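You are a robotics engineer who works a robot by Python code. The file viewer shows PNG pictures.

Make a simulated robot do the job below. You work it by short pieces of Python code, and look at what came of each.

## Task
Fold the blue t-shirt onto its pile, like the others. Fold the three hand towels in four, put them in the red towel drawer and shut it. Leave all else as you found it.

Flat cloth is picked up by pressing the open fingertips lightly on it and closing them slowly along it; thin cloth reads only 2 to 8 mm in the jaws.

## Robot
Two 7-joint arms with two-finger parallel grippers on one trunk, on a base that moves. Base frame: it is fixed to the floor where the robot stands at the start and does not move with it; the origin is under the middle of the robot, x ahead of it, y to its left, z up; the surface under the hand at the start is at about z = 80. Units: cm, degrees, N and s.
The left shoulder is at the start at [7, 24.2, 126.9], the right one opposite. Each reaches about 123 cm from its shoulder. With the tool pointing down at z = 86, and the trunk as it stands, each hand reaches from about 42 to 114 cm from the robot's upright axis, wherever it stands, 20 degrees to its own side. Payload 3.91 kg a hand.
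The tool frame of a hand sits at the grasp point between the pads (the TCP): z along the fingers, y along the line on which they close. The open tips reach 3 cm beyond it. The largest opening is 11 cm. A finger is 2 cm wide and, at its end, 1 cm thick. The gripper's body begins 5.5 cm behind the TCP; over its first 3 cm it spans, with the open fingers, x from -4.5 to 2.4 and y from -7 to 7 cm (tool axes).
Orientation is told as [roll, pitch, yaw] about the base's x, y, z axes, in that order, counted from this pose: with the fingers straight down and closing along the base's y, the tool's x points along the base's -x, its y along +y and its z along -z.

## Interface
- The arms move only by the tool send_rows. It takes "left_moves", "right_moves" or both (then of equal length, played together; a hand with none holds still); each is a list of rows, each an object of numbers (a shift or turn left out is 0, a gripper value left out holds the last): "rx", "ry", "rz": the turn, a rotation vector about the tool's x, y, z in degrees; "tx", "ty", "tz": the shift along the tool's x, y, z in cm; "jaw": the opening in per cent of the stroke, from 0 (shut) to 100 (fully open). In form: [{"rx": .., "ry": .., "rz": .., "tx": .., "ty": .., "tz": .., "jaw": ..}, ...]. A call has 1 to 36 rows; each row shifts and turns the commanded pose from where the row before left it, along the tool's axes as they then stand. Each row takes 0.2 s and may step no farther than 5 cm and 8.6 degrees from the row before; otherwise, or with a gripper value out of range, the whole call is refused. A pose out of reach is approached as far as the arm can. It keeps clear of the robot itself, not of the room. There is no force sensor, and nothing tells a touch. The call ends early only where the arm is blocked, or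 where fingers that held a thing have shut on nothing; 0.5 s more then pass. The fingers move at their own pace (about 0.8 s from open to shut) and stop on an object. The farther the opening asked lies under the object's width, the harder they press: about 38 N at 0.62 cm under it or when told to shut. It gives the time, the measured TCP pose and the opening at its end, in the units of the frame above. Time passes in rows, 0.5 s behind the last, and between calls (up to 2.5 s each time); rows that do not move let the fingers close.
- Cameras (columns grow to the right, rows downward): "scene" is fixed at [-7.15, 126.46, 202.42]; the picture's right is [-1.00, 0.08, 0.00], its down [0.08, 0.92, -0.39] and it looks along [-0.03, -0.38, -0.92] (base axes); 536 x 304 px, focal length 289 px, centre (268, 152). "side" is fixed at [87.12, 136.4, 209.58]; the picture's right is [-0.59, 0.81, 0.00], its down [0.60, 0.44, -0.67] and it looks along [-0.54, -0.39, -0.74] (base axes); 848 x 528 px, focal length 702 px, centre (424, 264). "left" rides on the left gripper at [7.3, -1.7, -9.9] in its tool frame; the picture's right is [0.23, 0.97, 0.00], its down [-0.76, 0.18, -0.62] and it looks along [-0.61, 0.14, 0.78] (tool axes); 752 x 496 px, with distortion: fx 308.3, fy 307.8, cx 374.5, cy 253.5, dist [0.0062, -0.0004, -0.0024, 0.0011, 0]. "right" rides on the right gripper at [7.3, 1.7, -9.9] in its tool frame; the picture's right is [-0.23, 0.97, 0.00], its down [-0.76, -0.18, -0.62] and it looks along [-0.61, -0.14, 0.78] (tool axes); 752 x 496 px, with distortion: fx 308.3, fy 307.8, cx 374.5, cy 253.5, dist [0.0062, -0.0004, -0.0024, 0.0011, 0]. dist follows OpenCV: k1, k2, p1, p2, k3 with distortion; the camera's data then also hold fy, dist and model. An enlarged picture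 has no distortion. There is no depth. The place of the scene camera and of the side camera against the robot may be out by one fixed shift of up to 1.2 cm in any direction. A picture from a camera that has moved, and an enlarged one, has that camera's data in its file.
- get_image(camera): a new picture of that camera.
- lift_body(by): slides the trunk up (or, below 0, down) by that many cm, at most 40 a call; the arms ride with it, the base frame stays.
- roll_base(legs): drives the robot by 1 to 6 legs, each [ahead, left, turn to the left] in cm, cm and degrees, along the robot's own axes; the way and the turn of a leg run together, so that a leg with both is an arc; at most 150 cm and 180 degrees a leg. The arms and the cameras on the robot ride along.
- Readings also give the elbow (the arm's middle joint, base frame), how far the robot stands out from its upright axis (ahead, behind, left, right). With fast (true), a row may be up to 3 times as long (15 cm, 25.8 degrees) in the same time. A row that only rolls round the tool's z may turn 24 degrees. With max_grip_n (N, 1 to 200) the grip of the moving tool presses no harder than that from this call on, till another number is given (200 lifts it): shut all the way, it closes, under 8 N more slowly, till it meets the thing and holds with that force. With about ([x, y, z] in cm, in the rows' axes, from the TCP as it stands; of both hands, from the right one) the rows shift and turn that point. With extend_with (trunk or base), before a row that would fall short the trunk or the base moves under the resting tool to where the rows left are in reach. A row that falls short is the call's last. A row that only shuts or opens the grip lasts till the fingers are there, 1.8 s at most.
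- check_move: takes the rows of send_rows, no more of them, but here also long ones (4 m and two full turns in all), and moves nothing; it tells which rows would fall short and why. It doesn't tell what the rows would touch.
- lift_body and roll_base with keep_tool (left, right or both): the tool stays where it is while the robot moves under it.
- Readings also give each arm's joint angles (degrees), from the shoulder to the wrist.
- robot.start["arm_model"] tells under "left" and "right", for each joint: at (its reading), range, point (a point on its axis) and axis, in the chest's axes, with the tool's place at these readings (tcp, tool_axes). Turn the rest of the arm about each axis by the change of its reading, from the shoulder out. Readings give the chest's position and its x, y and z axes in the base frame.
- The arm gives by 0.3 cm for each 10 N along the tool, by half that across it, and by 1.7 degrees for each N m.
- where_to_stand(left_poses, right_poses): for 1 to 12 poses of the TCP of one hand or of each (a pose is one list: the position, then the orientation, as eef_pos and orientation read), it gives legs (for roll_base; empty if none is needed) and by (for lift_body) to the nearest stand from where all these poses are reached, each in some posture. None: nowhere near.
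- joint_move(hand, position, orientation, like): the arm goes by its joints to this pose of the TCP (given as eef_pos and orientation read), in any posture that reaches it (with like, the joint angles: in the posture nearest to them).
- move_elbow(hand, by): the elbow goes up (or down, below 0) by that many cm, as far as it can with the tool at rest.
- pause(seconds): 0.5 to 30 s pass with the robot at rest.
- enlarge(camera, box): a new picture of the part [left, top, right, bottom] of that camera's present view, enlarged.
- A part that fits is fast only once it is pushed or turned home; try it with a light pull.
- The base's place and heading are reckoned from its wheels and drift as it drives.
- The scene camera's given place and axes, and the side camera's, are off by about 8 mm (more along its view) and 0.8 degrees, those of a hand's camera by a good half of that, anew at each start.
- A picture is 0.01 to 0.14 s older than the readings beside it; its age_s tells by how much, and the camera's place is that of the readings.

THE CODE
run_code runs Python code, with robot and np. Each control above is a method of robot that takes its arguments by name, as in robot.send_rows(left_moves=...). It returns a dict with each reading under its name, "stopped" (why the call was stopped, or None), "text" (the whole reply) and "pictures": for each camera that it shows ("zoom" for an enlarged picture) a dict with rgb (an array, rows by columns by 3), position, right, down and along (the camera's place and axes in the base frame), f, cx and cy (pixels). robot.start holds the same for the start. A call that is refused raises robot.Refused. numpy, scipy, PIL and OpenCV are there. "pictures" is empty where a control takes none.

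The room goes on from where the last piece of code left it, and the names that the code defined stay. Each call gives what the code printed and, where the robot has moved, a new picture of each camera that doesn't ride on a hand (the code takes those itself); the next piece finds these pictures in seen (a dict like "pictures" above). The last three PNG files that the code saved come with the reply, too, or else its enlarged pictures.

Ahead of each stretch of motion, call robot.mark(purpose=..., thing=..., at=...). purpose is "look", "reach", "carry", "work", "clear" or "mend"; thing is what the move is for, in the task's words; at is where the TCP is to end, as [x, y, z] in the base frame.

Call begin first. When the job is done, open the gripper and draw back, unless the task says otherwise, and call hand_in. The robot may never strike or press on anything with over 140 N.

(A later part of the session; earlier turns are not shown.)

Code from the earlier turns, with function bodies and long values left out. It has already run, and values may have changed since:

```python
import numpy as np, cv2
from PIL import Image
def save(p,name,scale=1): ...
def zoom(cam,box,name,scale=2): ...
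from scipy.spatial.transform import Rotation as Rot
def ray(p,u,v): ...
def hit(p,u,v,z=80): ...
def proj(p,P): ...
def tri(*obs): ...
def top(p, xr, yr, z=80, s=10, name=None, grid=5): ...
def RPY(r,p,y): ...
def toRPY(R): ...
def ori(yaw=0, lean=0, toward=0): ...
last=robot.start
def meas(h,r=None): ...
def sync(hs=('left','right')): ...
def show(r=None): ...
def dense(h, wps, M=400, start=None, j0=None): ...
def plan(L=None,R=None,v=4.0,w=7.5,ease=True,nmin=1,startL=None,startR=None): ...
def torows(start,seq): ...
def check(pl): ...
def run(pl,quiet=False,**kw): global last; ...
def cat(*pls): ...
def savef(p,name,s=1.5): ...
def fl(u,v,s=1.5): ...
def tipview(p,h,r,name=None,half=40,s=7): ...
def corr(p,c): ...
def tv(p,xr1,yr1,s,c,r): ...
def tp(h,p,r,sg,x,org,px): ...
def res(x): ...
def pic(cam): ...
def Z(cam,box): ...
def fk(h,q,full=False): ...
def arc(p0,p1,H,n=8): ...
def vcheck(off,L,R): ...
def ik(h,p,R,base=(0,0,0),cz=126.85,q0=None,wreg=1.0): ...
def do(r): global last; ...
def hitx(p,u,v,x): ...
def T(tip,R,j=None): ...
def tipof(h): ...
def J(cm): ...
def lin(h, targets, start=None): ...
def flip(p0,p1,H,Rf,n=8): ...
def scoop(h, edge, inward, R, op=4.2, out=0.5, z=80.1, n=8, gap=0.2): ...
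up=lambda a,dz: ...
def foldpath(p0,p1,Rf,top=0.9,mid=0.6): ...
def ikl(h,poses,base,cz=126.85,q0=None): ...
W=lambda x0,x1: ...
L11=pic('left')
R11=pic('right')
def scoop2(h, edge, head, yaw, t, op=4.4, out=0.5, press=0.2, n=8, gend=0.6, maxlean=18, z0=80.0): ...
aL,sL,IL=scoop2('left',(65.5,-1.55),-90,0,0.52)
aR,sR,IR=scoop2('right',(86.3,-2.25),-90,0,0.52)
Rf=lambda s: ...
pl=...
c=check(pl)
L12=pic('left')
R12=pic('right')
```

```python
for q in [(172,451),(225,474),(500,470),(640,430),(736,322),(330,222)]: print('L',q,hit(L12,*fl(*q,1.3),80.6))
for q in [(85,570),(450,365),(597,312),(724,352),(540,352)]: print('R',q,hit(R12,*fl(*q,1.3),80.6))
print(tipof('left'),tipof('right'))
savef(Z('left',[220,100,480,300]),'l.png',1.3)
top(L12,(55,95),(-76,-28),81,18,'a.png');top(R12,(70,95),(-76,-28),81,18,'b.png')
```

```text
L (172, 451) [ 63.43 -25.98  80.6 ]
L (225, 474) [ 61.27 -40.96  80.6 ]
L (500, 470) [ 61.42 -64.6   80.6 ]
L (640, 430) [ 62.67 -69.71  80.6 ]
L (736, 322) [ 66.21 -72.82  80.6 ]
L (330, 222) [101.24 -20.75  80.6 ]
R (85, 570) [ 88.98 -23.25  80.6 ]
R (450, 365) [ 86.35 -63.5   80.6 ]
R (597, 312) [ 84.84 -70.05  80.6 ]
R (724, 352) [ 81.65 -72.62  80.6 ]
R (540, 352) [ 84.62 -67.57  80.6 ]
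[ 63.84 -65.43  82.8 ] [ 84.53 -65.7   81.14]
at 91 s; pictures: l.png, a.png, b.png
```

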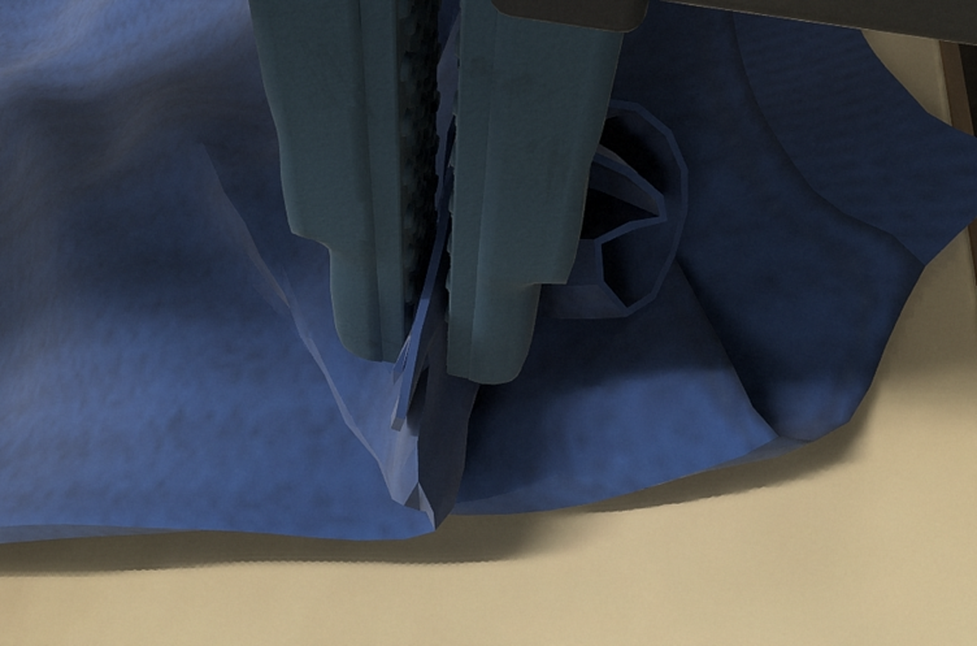

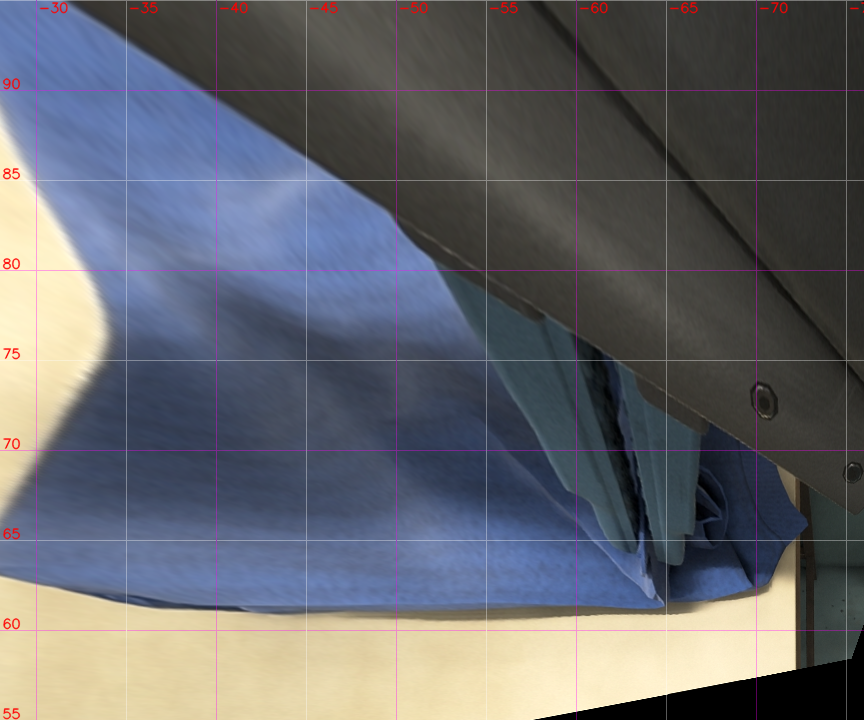

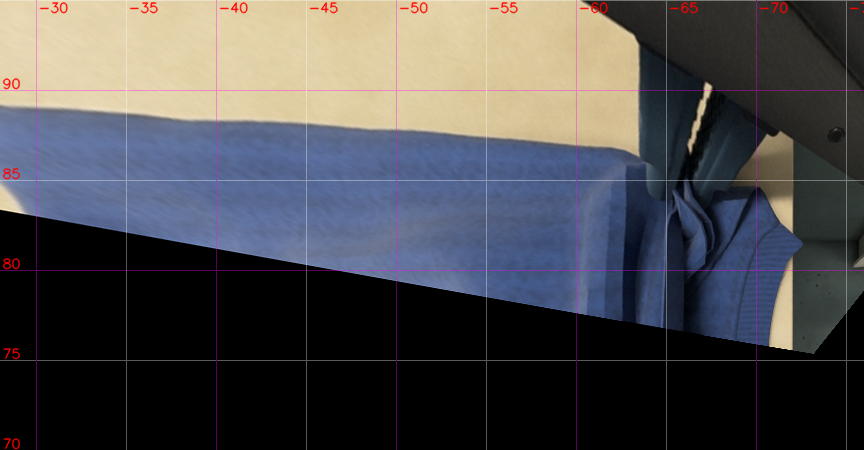

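```python
robot.mark(purpose='work',thing='blue t-shirt',at=[84,-69.5,92])
sync(['right'])
Rl=ori(0,27,90);Rr=ori(0,35,90)
p1={'left':lin('left',[(T((63.8,-66.7,82.6),Rl,0),2),(T((63.8,-67.3,82.5),Rl,J(2.2)),3),(T((63.8,-71.5,82.5),ori(0,20,90),J(2.4)),4)]),
     'right':lin('right',[(T((84.5,-66.9,82.6),Rr,0),2),(T((84.5,-67.5,82.5),Rr,J(2.2)),3),(T((84.5,-71.7,82.5),ori(0,28,90),J(2.4)),4)])}
p2=plan(L=[T((63.8,-71.5,86),ori(0,12,90),J(4)),T((64,-68.5,89),ori(0,4,90),J(5.5))],R=[T((84.5,-71.7,86),ori(0,16,90),J(4)),T((84,-68.5,89),ori(0,4,90),J(5.5))],v=3,startL=p1['left'][-1][:2],startR=p1['right'][-1][:2])
for h in p2: p2[h]=[(a,b,max(c,J(2.4))) for a,b,c in p2[h]]
pl=cat(p1,p2); c=check(pl)
if 'every row' in c['text']: run(pl)
L13=pic('left');R13=pic('right'); savef(L13,'l.png',1.3); savef(R13,'r.png',1.3)
Image.fromarray(np.vstack([top(R13,(75,92),(-76,-28),81,20),top(L13,(56,78),(-76,-28),81,20)])).save('a.png')
```

```text
14 rows; every row is in reach
left [64.09, -68.63, 91.95] [3.8, -0.1, -0.2] open 5.55 err [ 0.09  0.08 -0.04] q [74.8, -4.3, -101.8, 87.4, 74.7, -82.7, 94.8] elbow [63.6, -20.4, 122.1]
right [84.02, -68.64, 91.41] [3.6, 0.3, -0.2] open 5.52 err [ 0.02  0.07 -0.58] q [62.0, 50.5, -78.4, 94.6, 73.9, -78.7, 43.3] elbow [44.9, -100.6, 120.1]
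t 95.3 base [4.97, -36.97, 0.1] chest [6.31, -37.4, 136.85] stopped: None
at 95 s; pictures: scene, side, l.png, r.png, a.png
```

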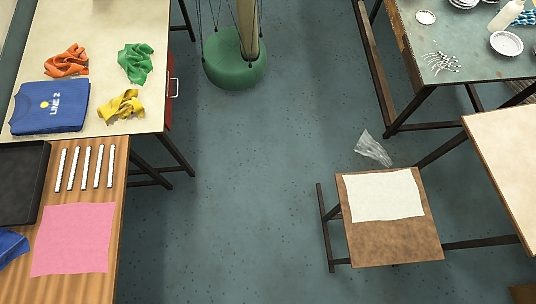

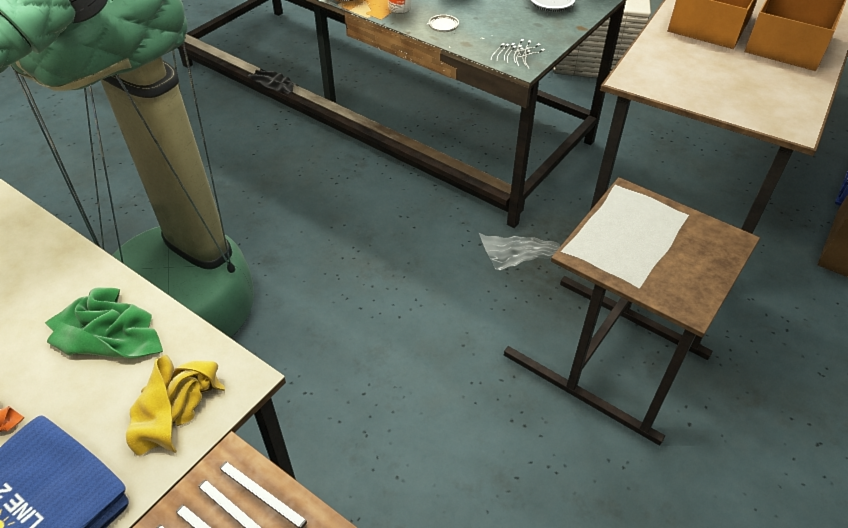

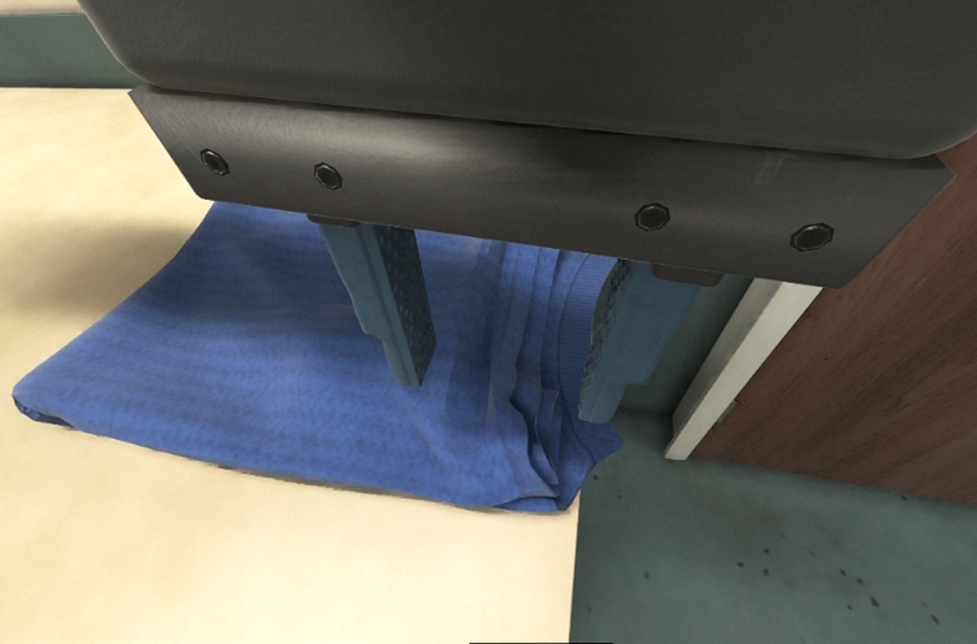

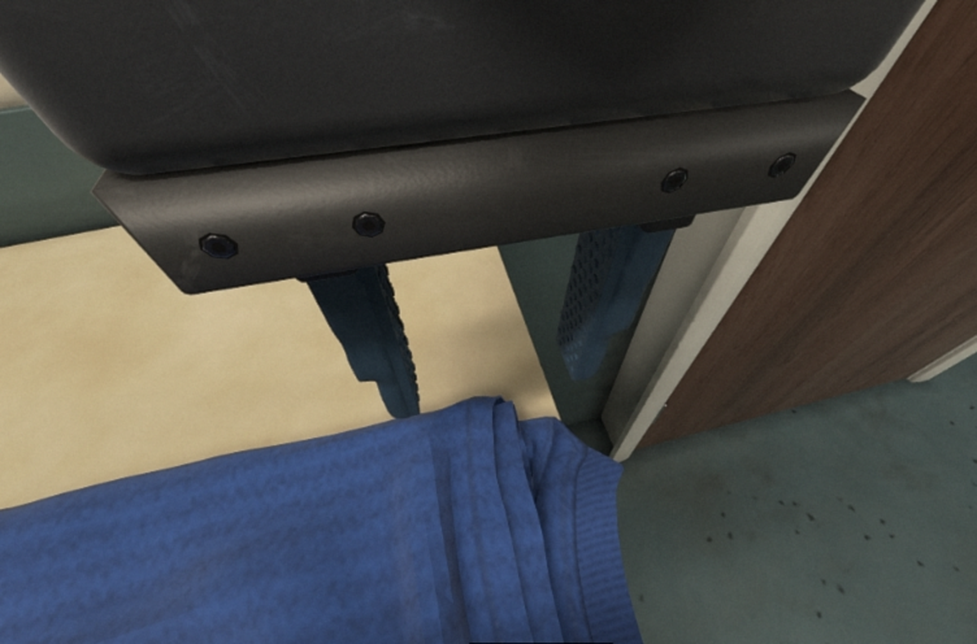

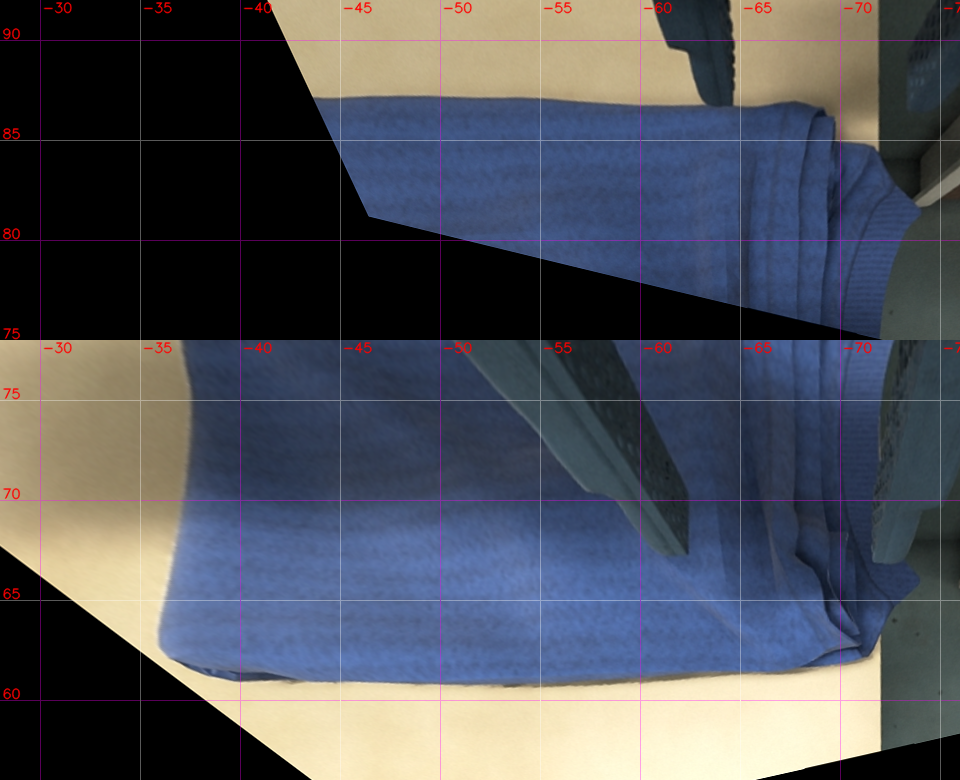

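```python
def tiltx(deg): return Rot.from_euler('y',deg,degrees=True).as_matrix()   # + : wrist toward +x
def scoop3(I,head,yaw,dz,op,n=10,gend=1.0,maxlean=18,extra=np.eye(3)):
    # I: inner finger's inner tip edge (commanded); dz: how much lower the outer finger's inner edge runs
    d=np.array([np.cos(np.radians(head)),np.sin(np.radians(head)),0]); I=np.array(I,float)
    def pose(g,j):
        th=min(np.degrees(np.arcsin(min(1,dz/(g+0.3)))),maxlean); u=extra@(d*np.cos(np.radians(th))+np.array([0,0,np.sin(np.radians(th))]))
        return T(I-u*g/2,extra@ori(yaw,th,head),j)
    seq=[pose(max(op*(1-k/n),gend),J(op*(1-k/n))) for k in range(1,n+1)]
    return pose(op,J(op)),seq+[seq[-1]]
def corners(h):
    p,R=meas(h);o=last[h+'_opening']
    return [p+R@np.array([0,s*o/2,3]) for s in (1,-1)]
aL,sL=scoop3((63.6,-66.2,80.8),90,0,0.62,6.7,extra=tiltx(-5)); aR,sR=scoop3((83.7,-65.9,80.8),90,0,0.62,7.2,extra=tiltx(6))
robot.mark(purpose='reach',thing='blue t-shirt',at=list(aR[0]))
run(cat(plan(L=[up(aL,1.5)],R=[up(aR,1.5)],v=2.5),{'left':[up(aL,0.6),aL],'right':[up(aR,0.6),aR]}))
print(corners('left'),corners('right'))
savef(Z('left',[230,60,530,260]),'l.png',1.2); savef(Z('right',[230,60,530,260]),'r.png',1.2)
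```

```text
left [63.35, -69.78, 83.64] [5.3, -5.2, -0.2] open 6.81 err [-0.02  0.02  0.16] q [71.1, -7.7, -107.7, 82.1, 67.5, -78.9, 96.8] elbow [61.8, -23.5, 118.6]
right [84.01, -69.64, 83.43] [5.1, 6.0, 0.1] open 6.96 err [ 0.03  0.1  -0.05] q [58.0, 47.2, -78.9, 85.8, 76.8, -77.2, 37.3] elbow [45.5, -98.4, 116.6]
t 97.2 base [4.96, -36.97, 0.1] chest [6.07, -37.36, 136.83] stopped: None
[array([ 63.61, -66.11,  80.98]), array([ 63.64, -72.89,  80.35])] [array([ 83.72, -65.91,  80.77]), array([ 83.67, -72.84,  80.15])]
at 97 s; pictures: scene, side, l.png, r.png
```

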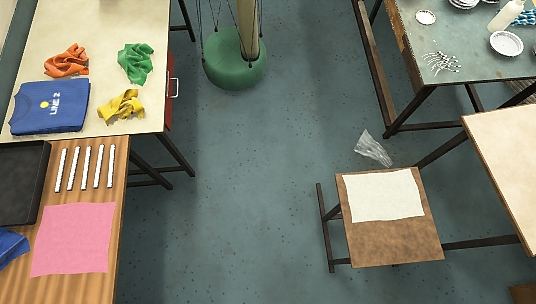

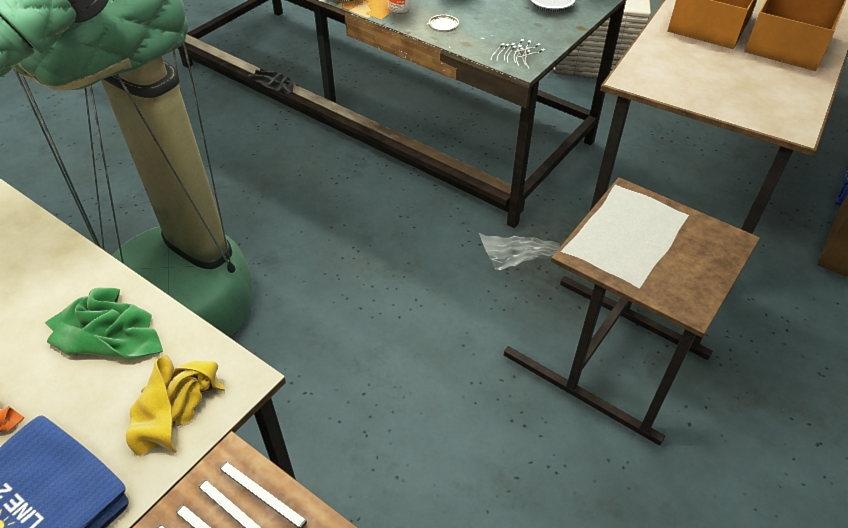

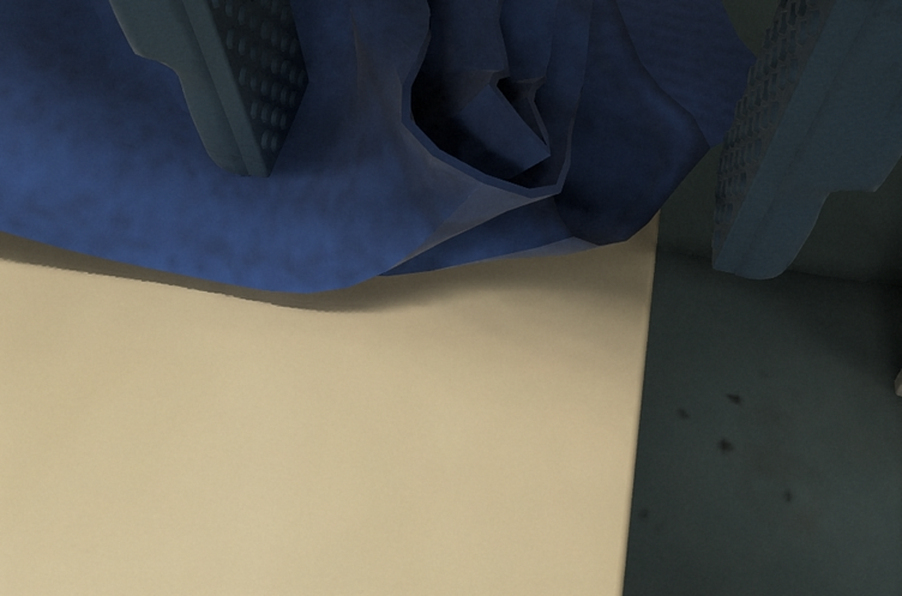

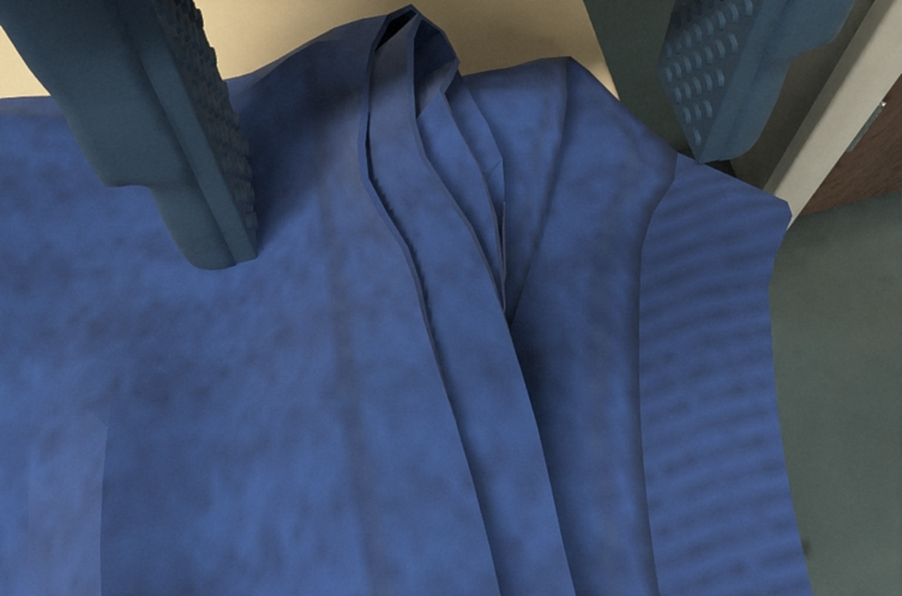

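```python
aL,sL=scoop3((63.6,-66.2,80.8),90,0,0.76,6.7,extra=tiltx(-5),n=11); aR,sR=scoop3((83.7,-65.9,80.8),90,0,0.55,7.0,extra=tiltx(6),n=11)
robot.mark(purpose='work',thing='blue t-shirt',at=list(sR[-1][0]))
run({'left':sL,'right':sR})
print(corners('left'),corners('right'))
savef(Z('left',[230,60,530,260]),'l.png',1.2); savef(Z('right',[230,60,530,260]),'r.png',1.2)
```

```text
left [63.49, -67.6, 83.8] [18.0, -5.1, -0.1] open 0.9 err [0.13 0.   0.31] q [72.5, -10.5, -110.3, 78.8, 71.8, -88.8, 96.5] elbow [61.7, -26.1, 119.9]
right [84.06, -67.46, 83.46] [17.6, 6.1, -0.4] open 0.84 err [ 0.08 -0.16 -0.02] q [54.9, 47.5, -74.8, 84.8, 85.8, -71.3, 32.8] elbow [44.3, -98.7, 115.2]
t 99.7 base [4.96, -36.97, 0.1] chest [6.02, -37.44, 136.87] stopped: None
[array([ 63.73, -66.25,  81.1 ]), array([ 63.76, -67.1 ,  80.82])] [array([ 83.78, -66.15,  80.74]), array([ 83.75, -66.95,  80.49])]
at 100 s; pictures: scene, side, l.png, r.png
```

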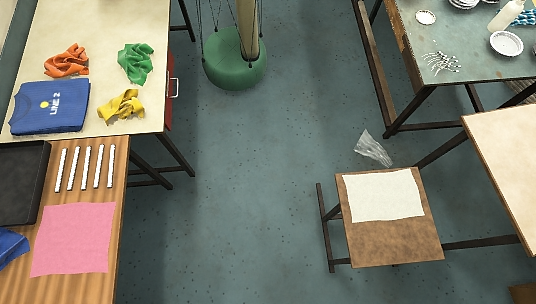

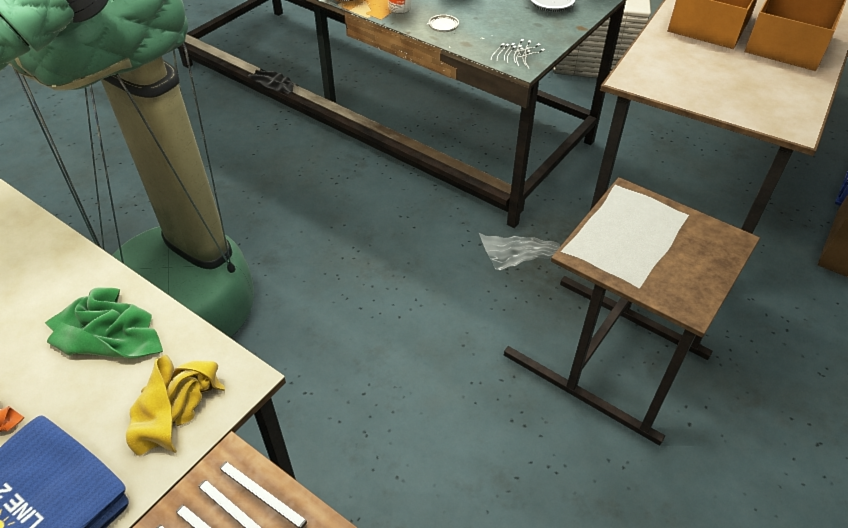

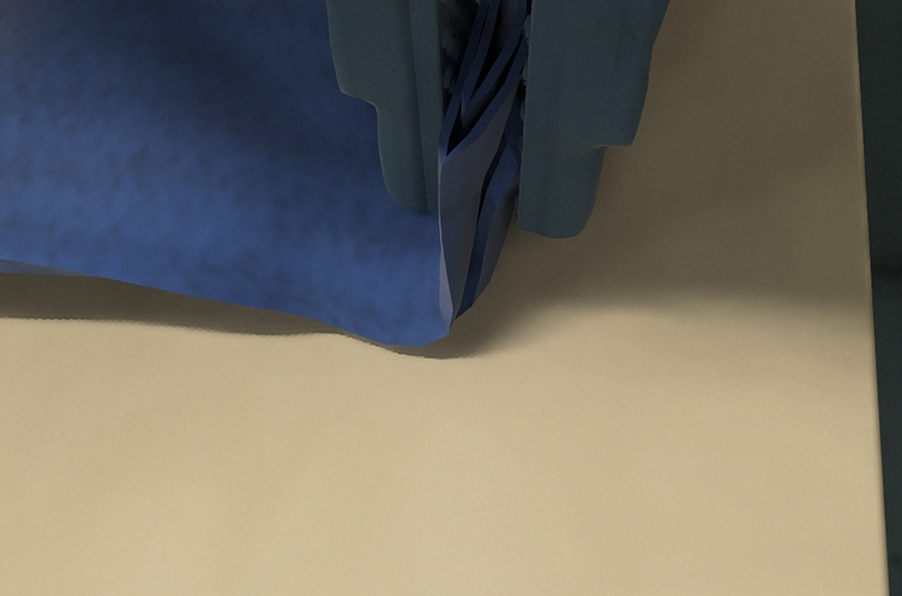

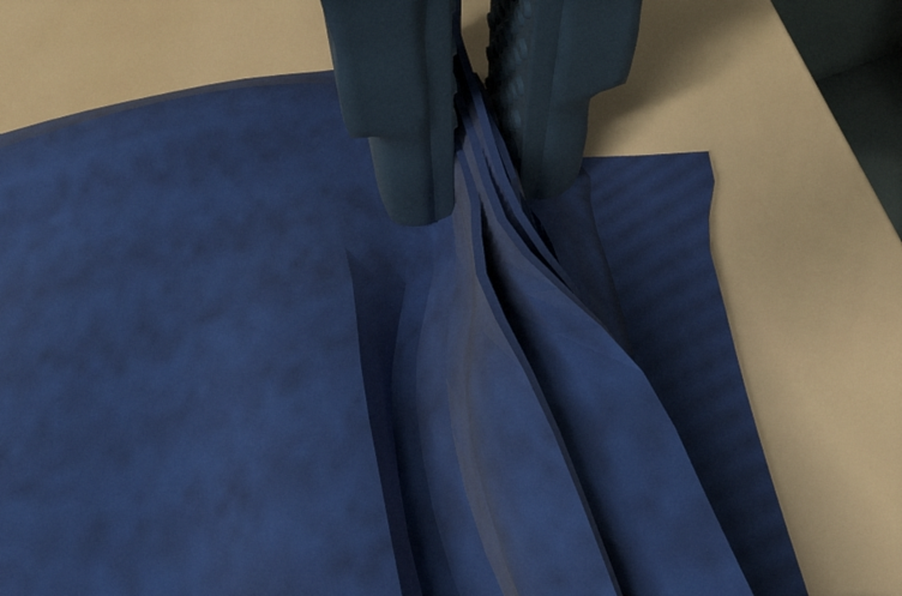

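```python
robot.mark(purpose='carry',thing='blue t-shirt',at=[84,-66,88.5])
pl=plan(L=[T((63.6,-65.4,85.5),tiltx(-5)@ori(0,16,90))],R=[T((83.7,-65.2,85.5),tiltx(6)@ori(0,16,90))],v=1.6)
run(pl)
savef(Z('left',[150,20,600,320]),'l.png',1.3); savef(Z('right',[150,20,600,320]),'r.png',1.3)
```

```text
left [63.44, -66.11, 88.39] [16.1, -5.0, 0.1] open 0.87 err [0.09 0.12 0.02] q [75.5, -7.4, -107.9, 85.3, 73.0, -89.8, 98.6] elbow [63.2, -23.2, 122.5]
right [83.96, -65.98, 87.69] [15.6, 6.4, -0.1] open 0.78 err [-0.04  0.05 -0.68] q [57.4, 48.1, -74.7, 88.8, 84.8, -75.1, 36.9] elbow [44.9, -99.0, 116.9]
t 101.2 base [4.96, -36.97, 0.1] chest [6.3, -37.43, 136.87] stopped: None
at 101 s; pictures: scene, side, l.png, r.png
```

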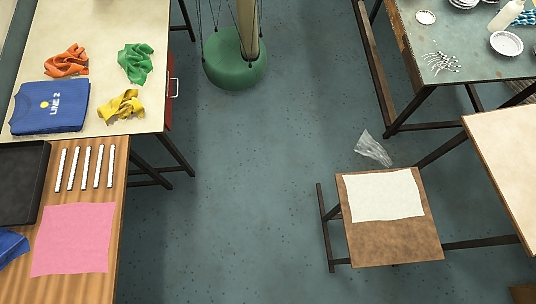

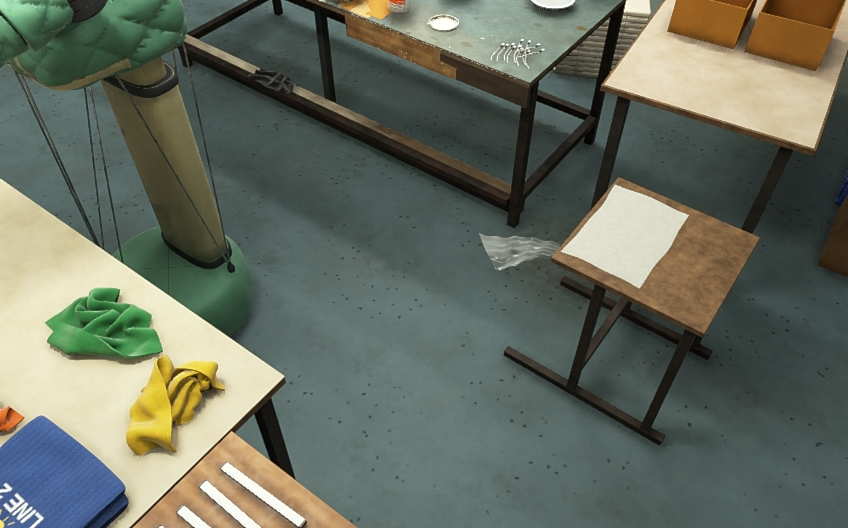

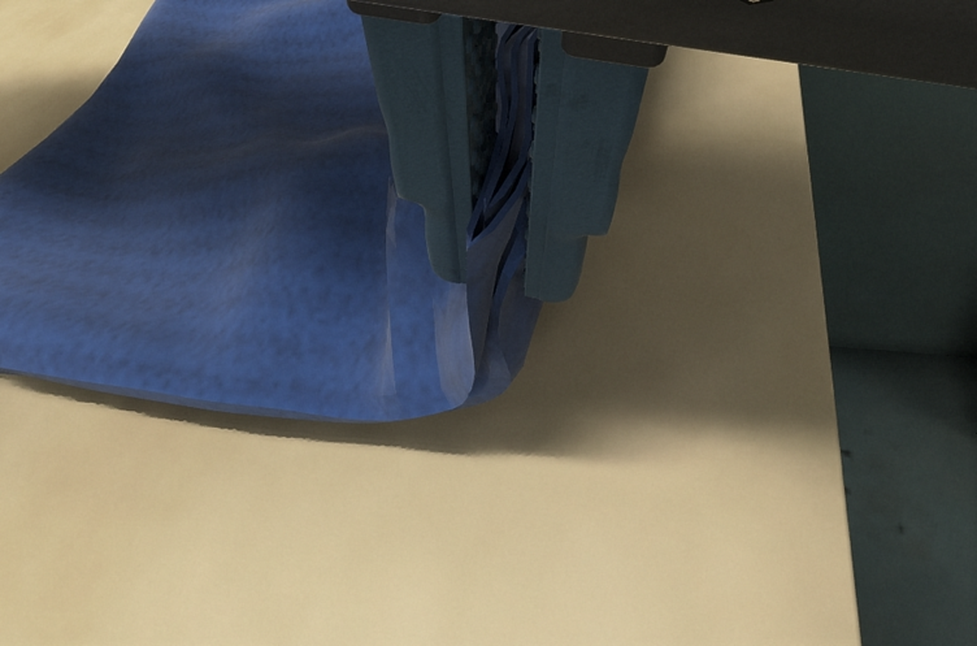

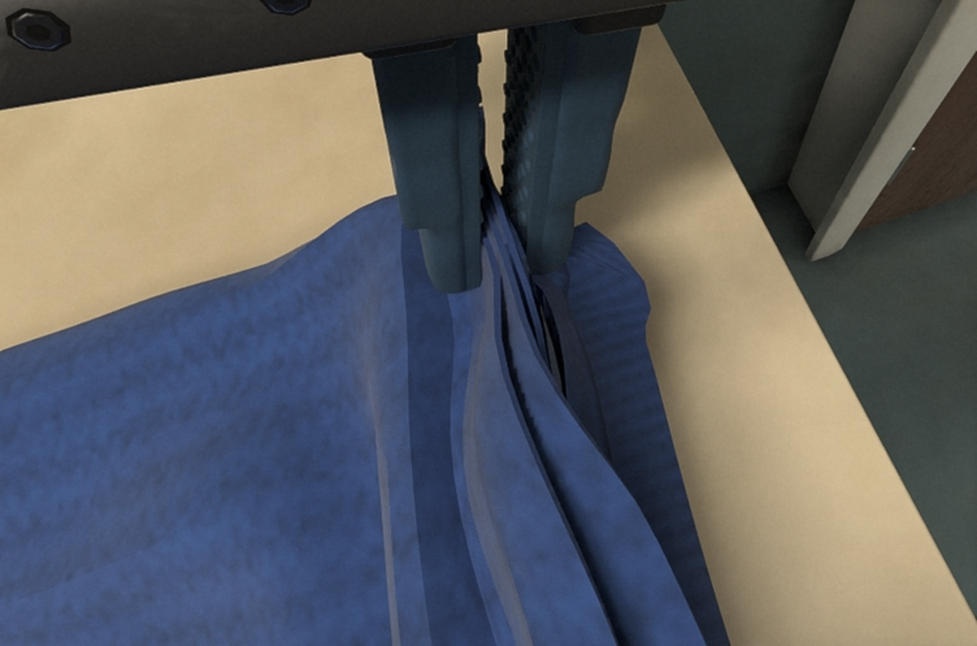

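```python
def pair(c,ang,half,z,lean=0,spread=0):
    # ang: turn of the packet; at 0 the left hand is the near one
    Rz=Rot.from_euler('z',ang,degrees=True).as_matrix(); c=np.array([*c,z])
    return (T(c+Rz@np.array([-half,0,0]),Rz@tiltx(-spread)@ori(0,lean,90)),T(c+Rz@np.array([half,0,0]),Rz@tiltx(spread)@ori(0,lean,90)))
Wp=[pair((73.65,-56,),0,10.1,98,12,5),pair((73.65,-43),0,10.1,112,5,4),pair((72,-39),-25,10.1,120,0,2),pair((68,-37),-90,10.1,124,0,0)]
pl=plan(L=[w[0] for w in Wp],R=[w[1] for w in Wp],v=3,w=6)
c=check(pl)
robot.mark(purpose='carry',thing='blue t-shirt',at=[68,-47,127])
if 'every row' in c['text']: run(pl)
savef(pic('left'),'l.png',1.3); savef(pic('right'),'r.png',1.3)
```

```text
29 rows; every row is in reach
left [67.95, -26.77, 127.08] [0.0, 0.2, -90.1] open 0.84 err [-0.05  0.13  0.08] q [94.0, 42.7, -82.8, 121.8, 97.2, -96.9, -10.2] elbow [54.2, 21.3, 140.3]
right [68.17, -46.59, 126.28] [-0.2, -0.4, -89.9] open 0.72 err [ 0.17  0.51 -0.72] q [89.7, 41.4, -78.9, 121.3, 95.1, -99.7, 169.9] elbow [54.7, -94.3, 137.4]
t 108.4 base [4.96, -36.97, 0.1] chest [6.26, -36.78, 136.82] stopped: None
at 109 s; pictures: scene, side, l.png, r.png
```

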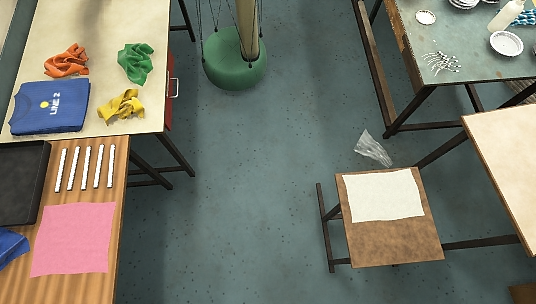

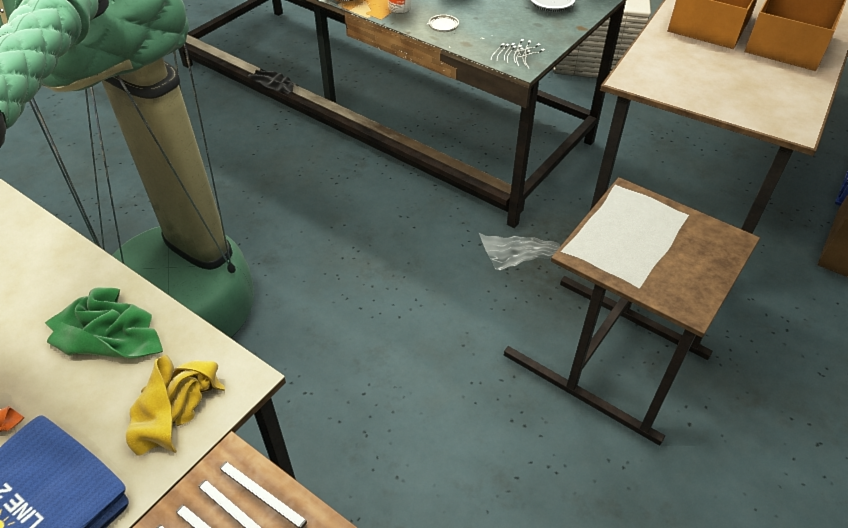

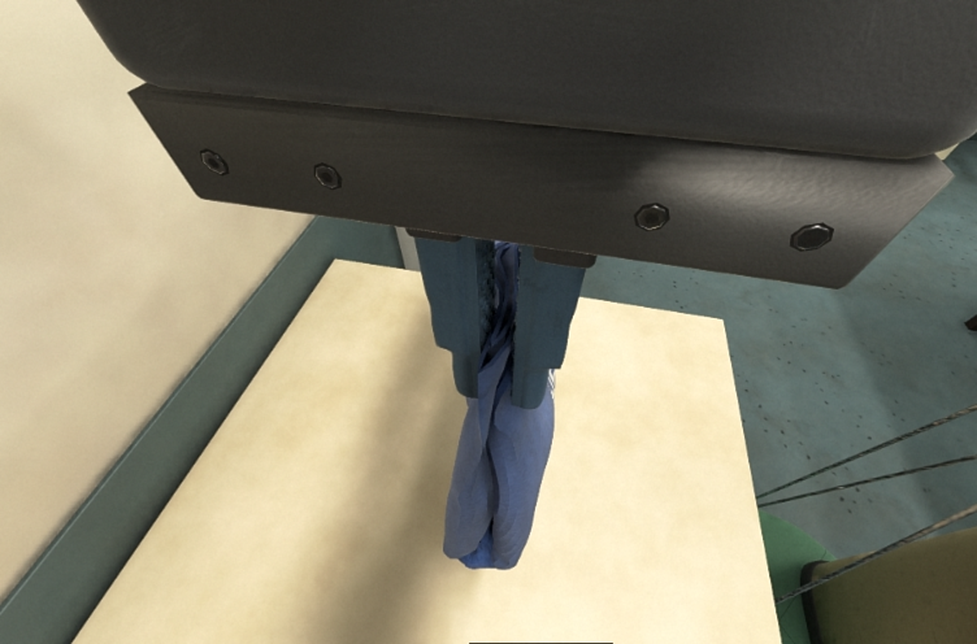

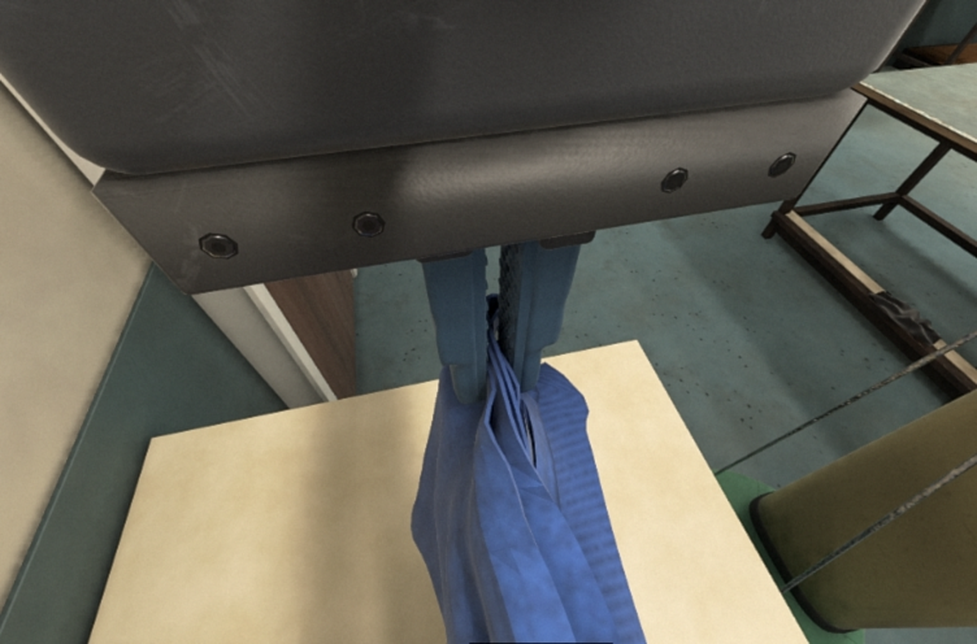

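```python
robot.mark(purpose='carry',thing='blue t-shirt',at=[68,34.7,127])
do(robot.roll_base(legs=[[0,81.5,0]]))
L14=pic('left');R14=pic('right'); savef(L14,'l.png',1.3)
s14=Z('scene',[0,0,200,150]); save(s14,'a.png',2); d14=Z('side',[0,200,400,528]); save(d14,'b.png',1.3)
```

```text
left [68.37, 53.49, 127.06] [-0.1, 0.1, -90.5] open 0.84 err [0. 0. 0.] q [94.0, 42.6, -82.8, 121.7, 97.2, -97.0, -10.1] elbow [55.1, 101.4, 140.3]
right [68.4, 33.69, 126.3] [-0.2, -0.5, -90.3] open 0.72 err [0. 0. 0.] q [89.7, 41.5, -78.9, 121.3, 95.1, -99.7, 169.9] elbow [54.5, -14.1, 137.4]
t 113.9 base [5.41, 43.4, -0.6] chest [6.61, 44.04, 136.82] stopped: None
at 115 s; pictures: scene, side, l.png, a.png, b.png
```

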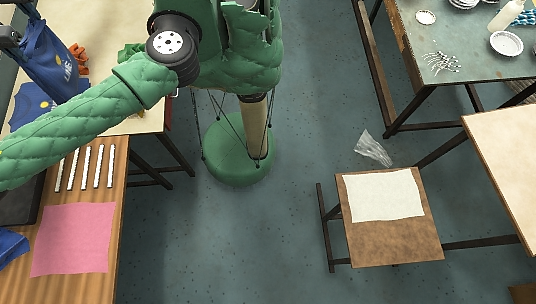

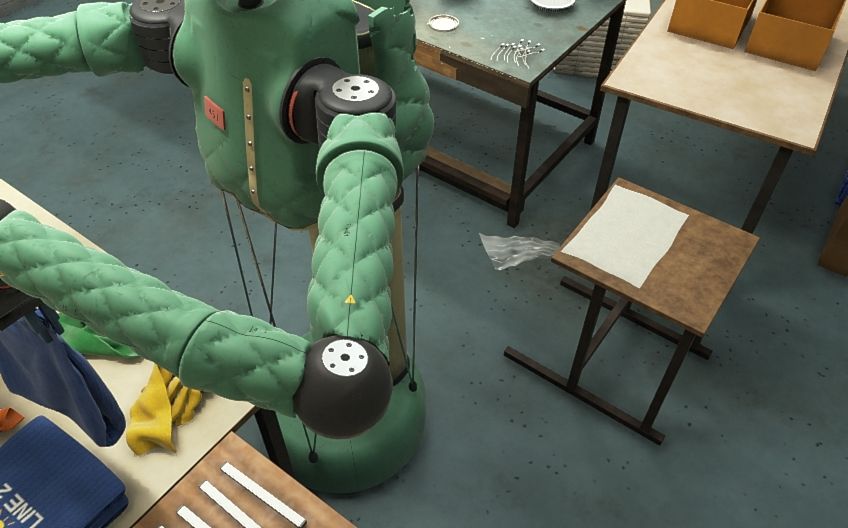

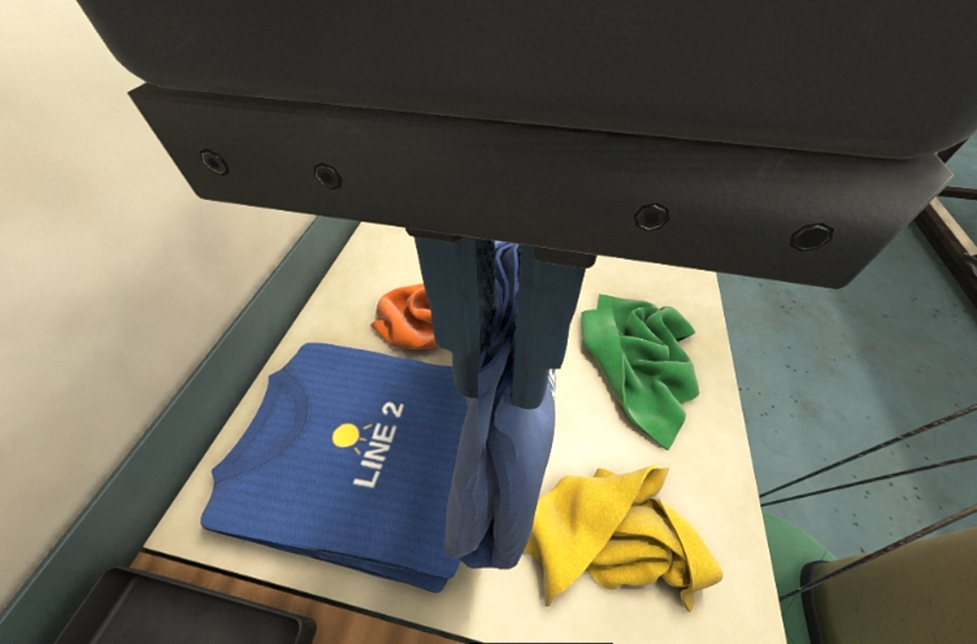

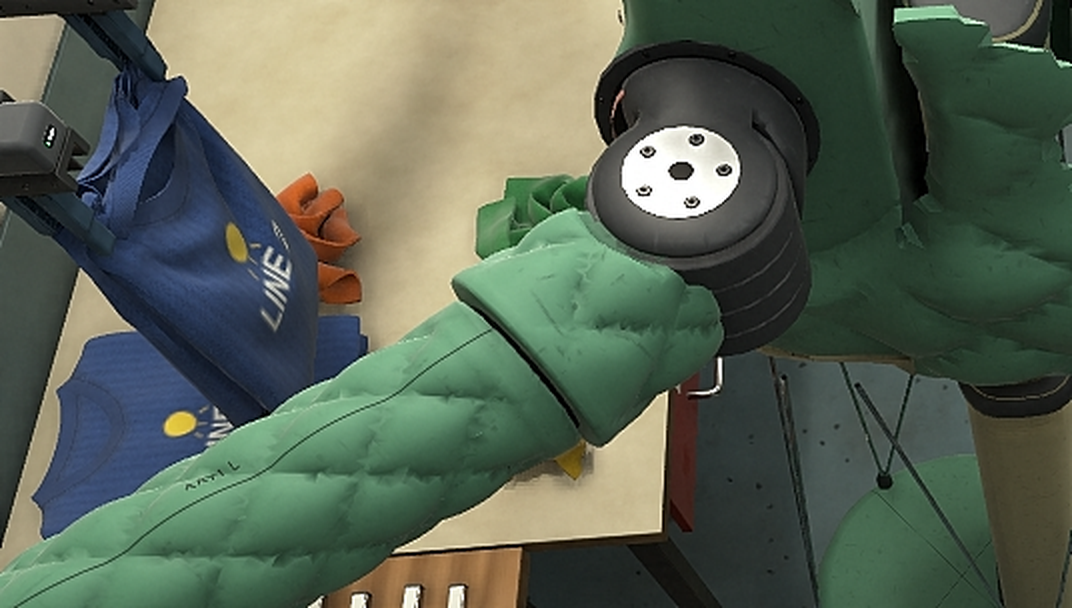

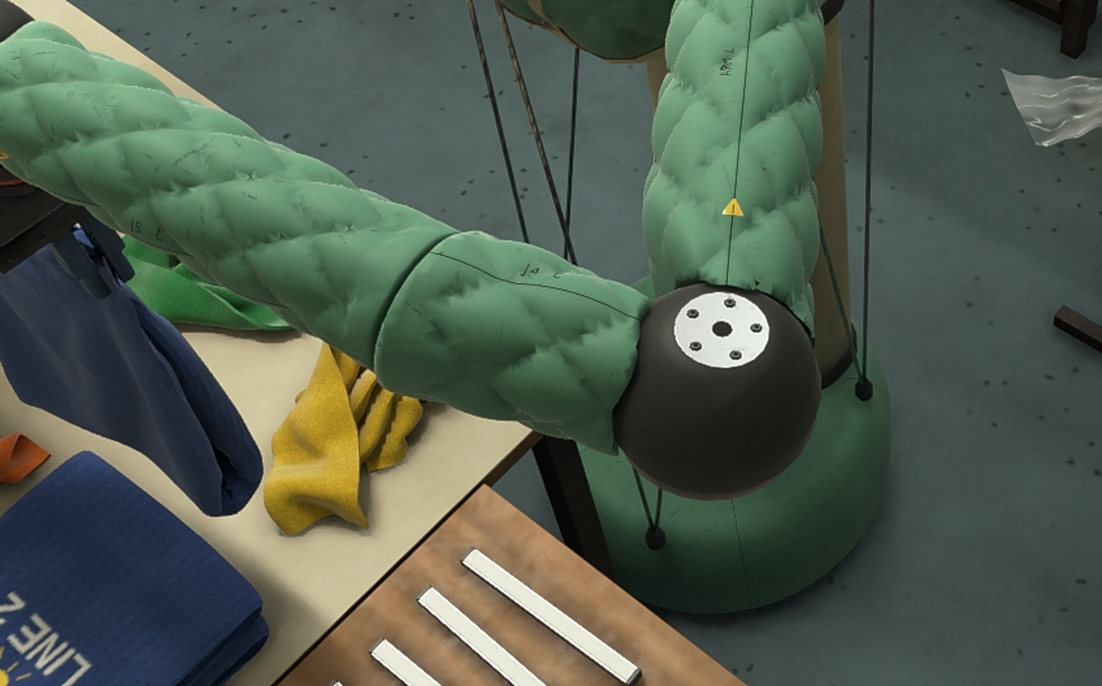

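```python
top(L14,(35,115),(0,66),83,13,'a.png')
def px(u,v,s): return (u+0.5)/s-0.5,(v+0.5)/s-0.5
print('bottom',tri((L14,*fl(488,567,1.3)),(d14,*px(222,515,1.3))))
print('logo',hit(L14,*fl(346,436,1.3),83),'gB',hit(L14,*fl(669,449,1.3),80.3),'gA',hit(L14,*fl(598,294,1.3),80.3))
print('left tip from scene',proj(s14,tipof('left'))*2,proj(s14,tipof('right'))*2)
print('back edge',hit(L14,*fl(143,549,1.3),80),hit(L14,*fl(358,225,1.3),80),'front',hit(L14,*fl(782,640,1.3),80),hit(L14,*fl(717,275,1.3),80))
```

```text
bottom (array([70.16, 55.01, 93.35]), [1.35, 1.35])
logo [91.98 43.36 83.  ] gB [47.54 34.65 80.3 ] gA [58.75  6.99 80.3 ]
left tip from scene [ 97.25 235.05] [153.04  64.53]
back edge [111.78  61.    80.  ] [112.1   -3.44  80.  ] front [36.79 53.52 80.  ] [36.29 -3.08 80.  ]
at 115 s; pictures: a.png
```

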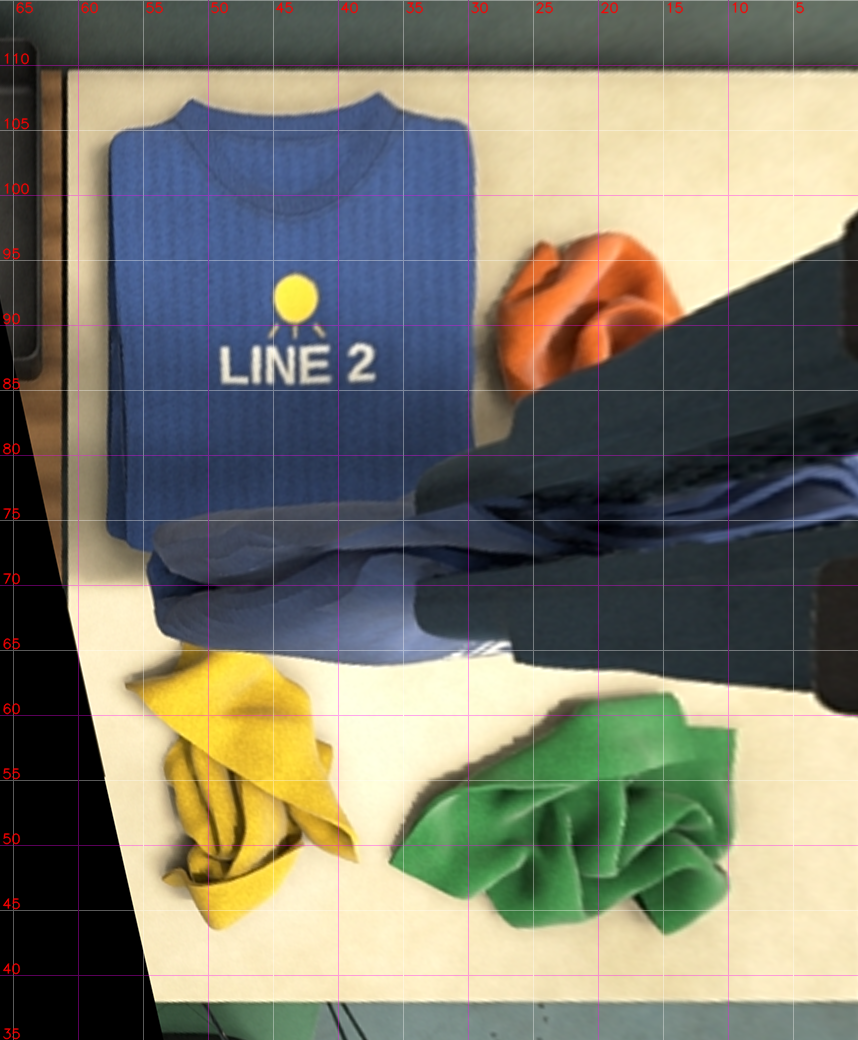

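```python
robot.mark(purpose='carry',thing='blue t-shirt',at=[100,33.7,90])
Wp=[pair((70,43.8),-90,10.05,118,0),pair((73,43.8),-90,10.05,112.5,0),pair((79,43.8),-90,10.05,107.5,-2),pair((89,43.8),-90,10.05,98,-6),pair((98.5,43.8),-90,10.05,88,-10)]
pl=plan(L=[w[0] for w in Wp],R=[w[1] for w in Wp],v=2.2,w=6)
c=check(pl)
if 'every row' in c['text']: run(pl)
L15=pic('left');R15=pic('right'); savef(L15,'l.png',1.3)
s15=Z('scene',[0,50,150,150]); save(s15,'a.png',2); d15=Z('side',[0,350,250,528]); save(d15,'b.png',1.2)
```

```text
24 rows; every row is in reach
left [99.16, 53.82, 90.99] [-9.7, 0.0, -90.2] open 0.84 err [ 0.14 -0.03  0.04] q [74.5, 21.3, -91.7, 61.4, 86.7, -83.5, -49.2] elbow [62.5, 83.5, 123.0]
right [99.1, 33.66, 90.89] [-9.9, 0.2, -89.9] open 0.72 err [ 0.08 -0.09 -0.06] q [72.9, 19.4, -88.5, 60.0, 84.2, -85.3, 130.0] elbow [61.8, 4.4, 121.7]
t 120.7 base [5.41, 43.36, -0.6] chest [6.98, 43.77, 136.85] stopped: None
at 121 s; pictures: scene, side, l.png, a.png, b.png
```

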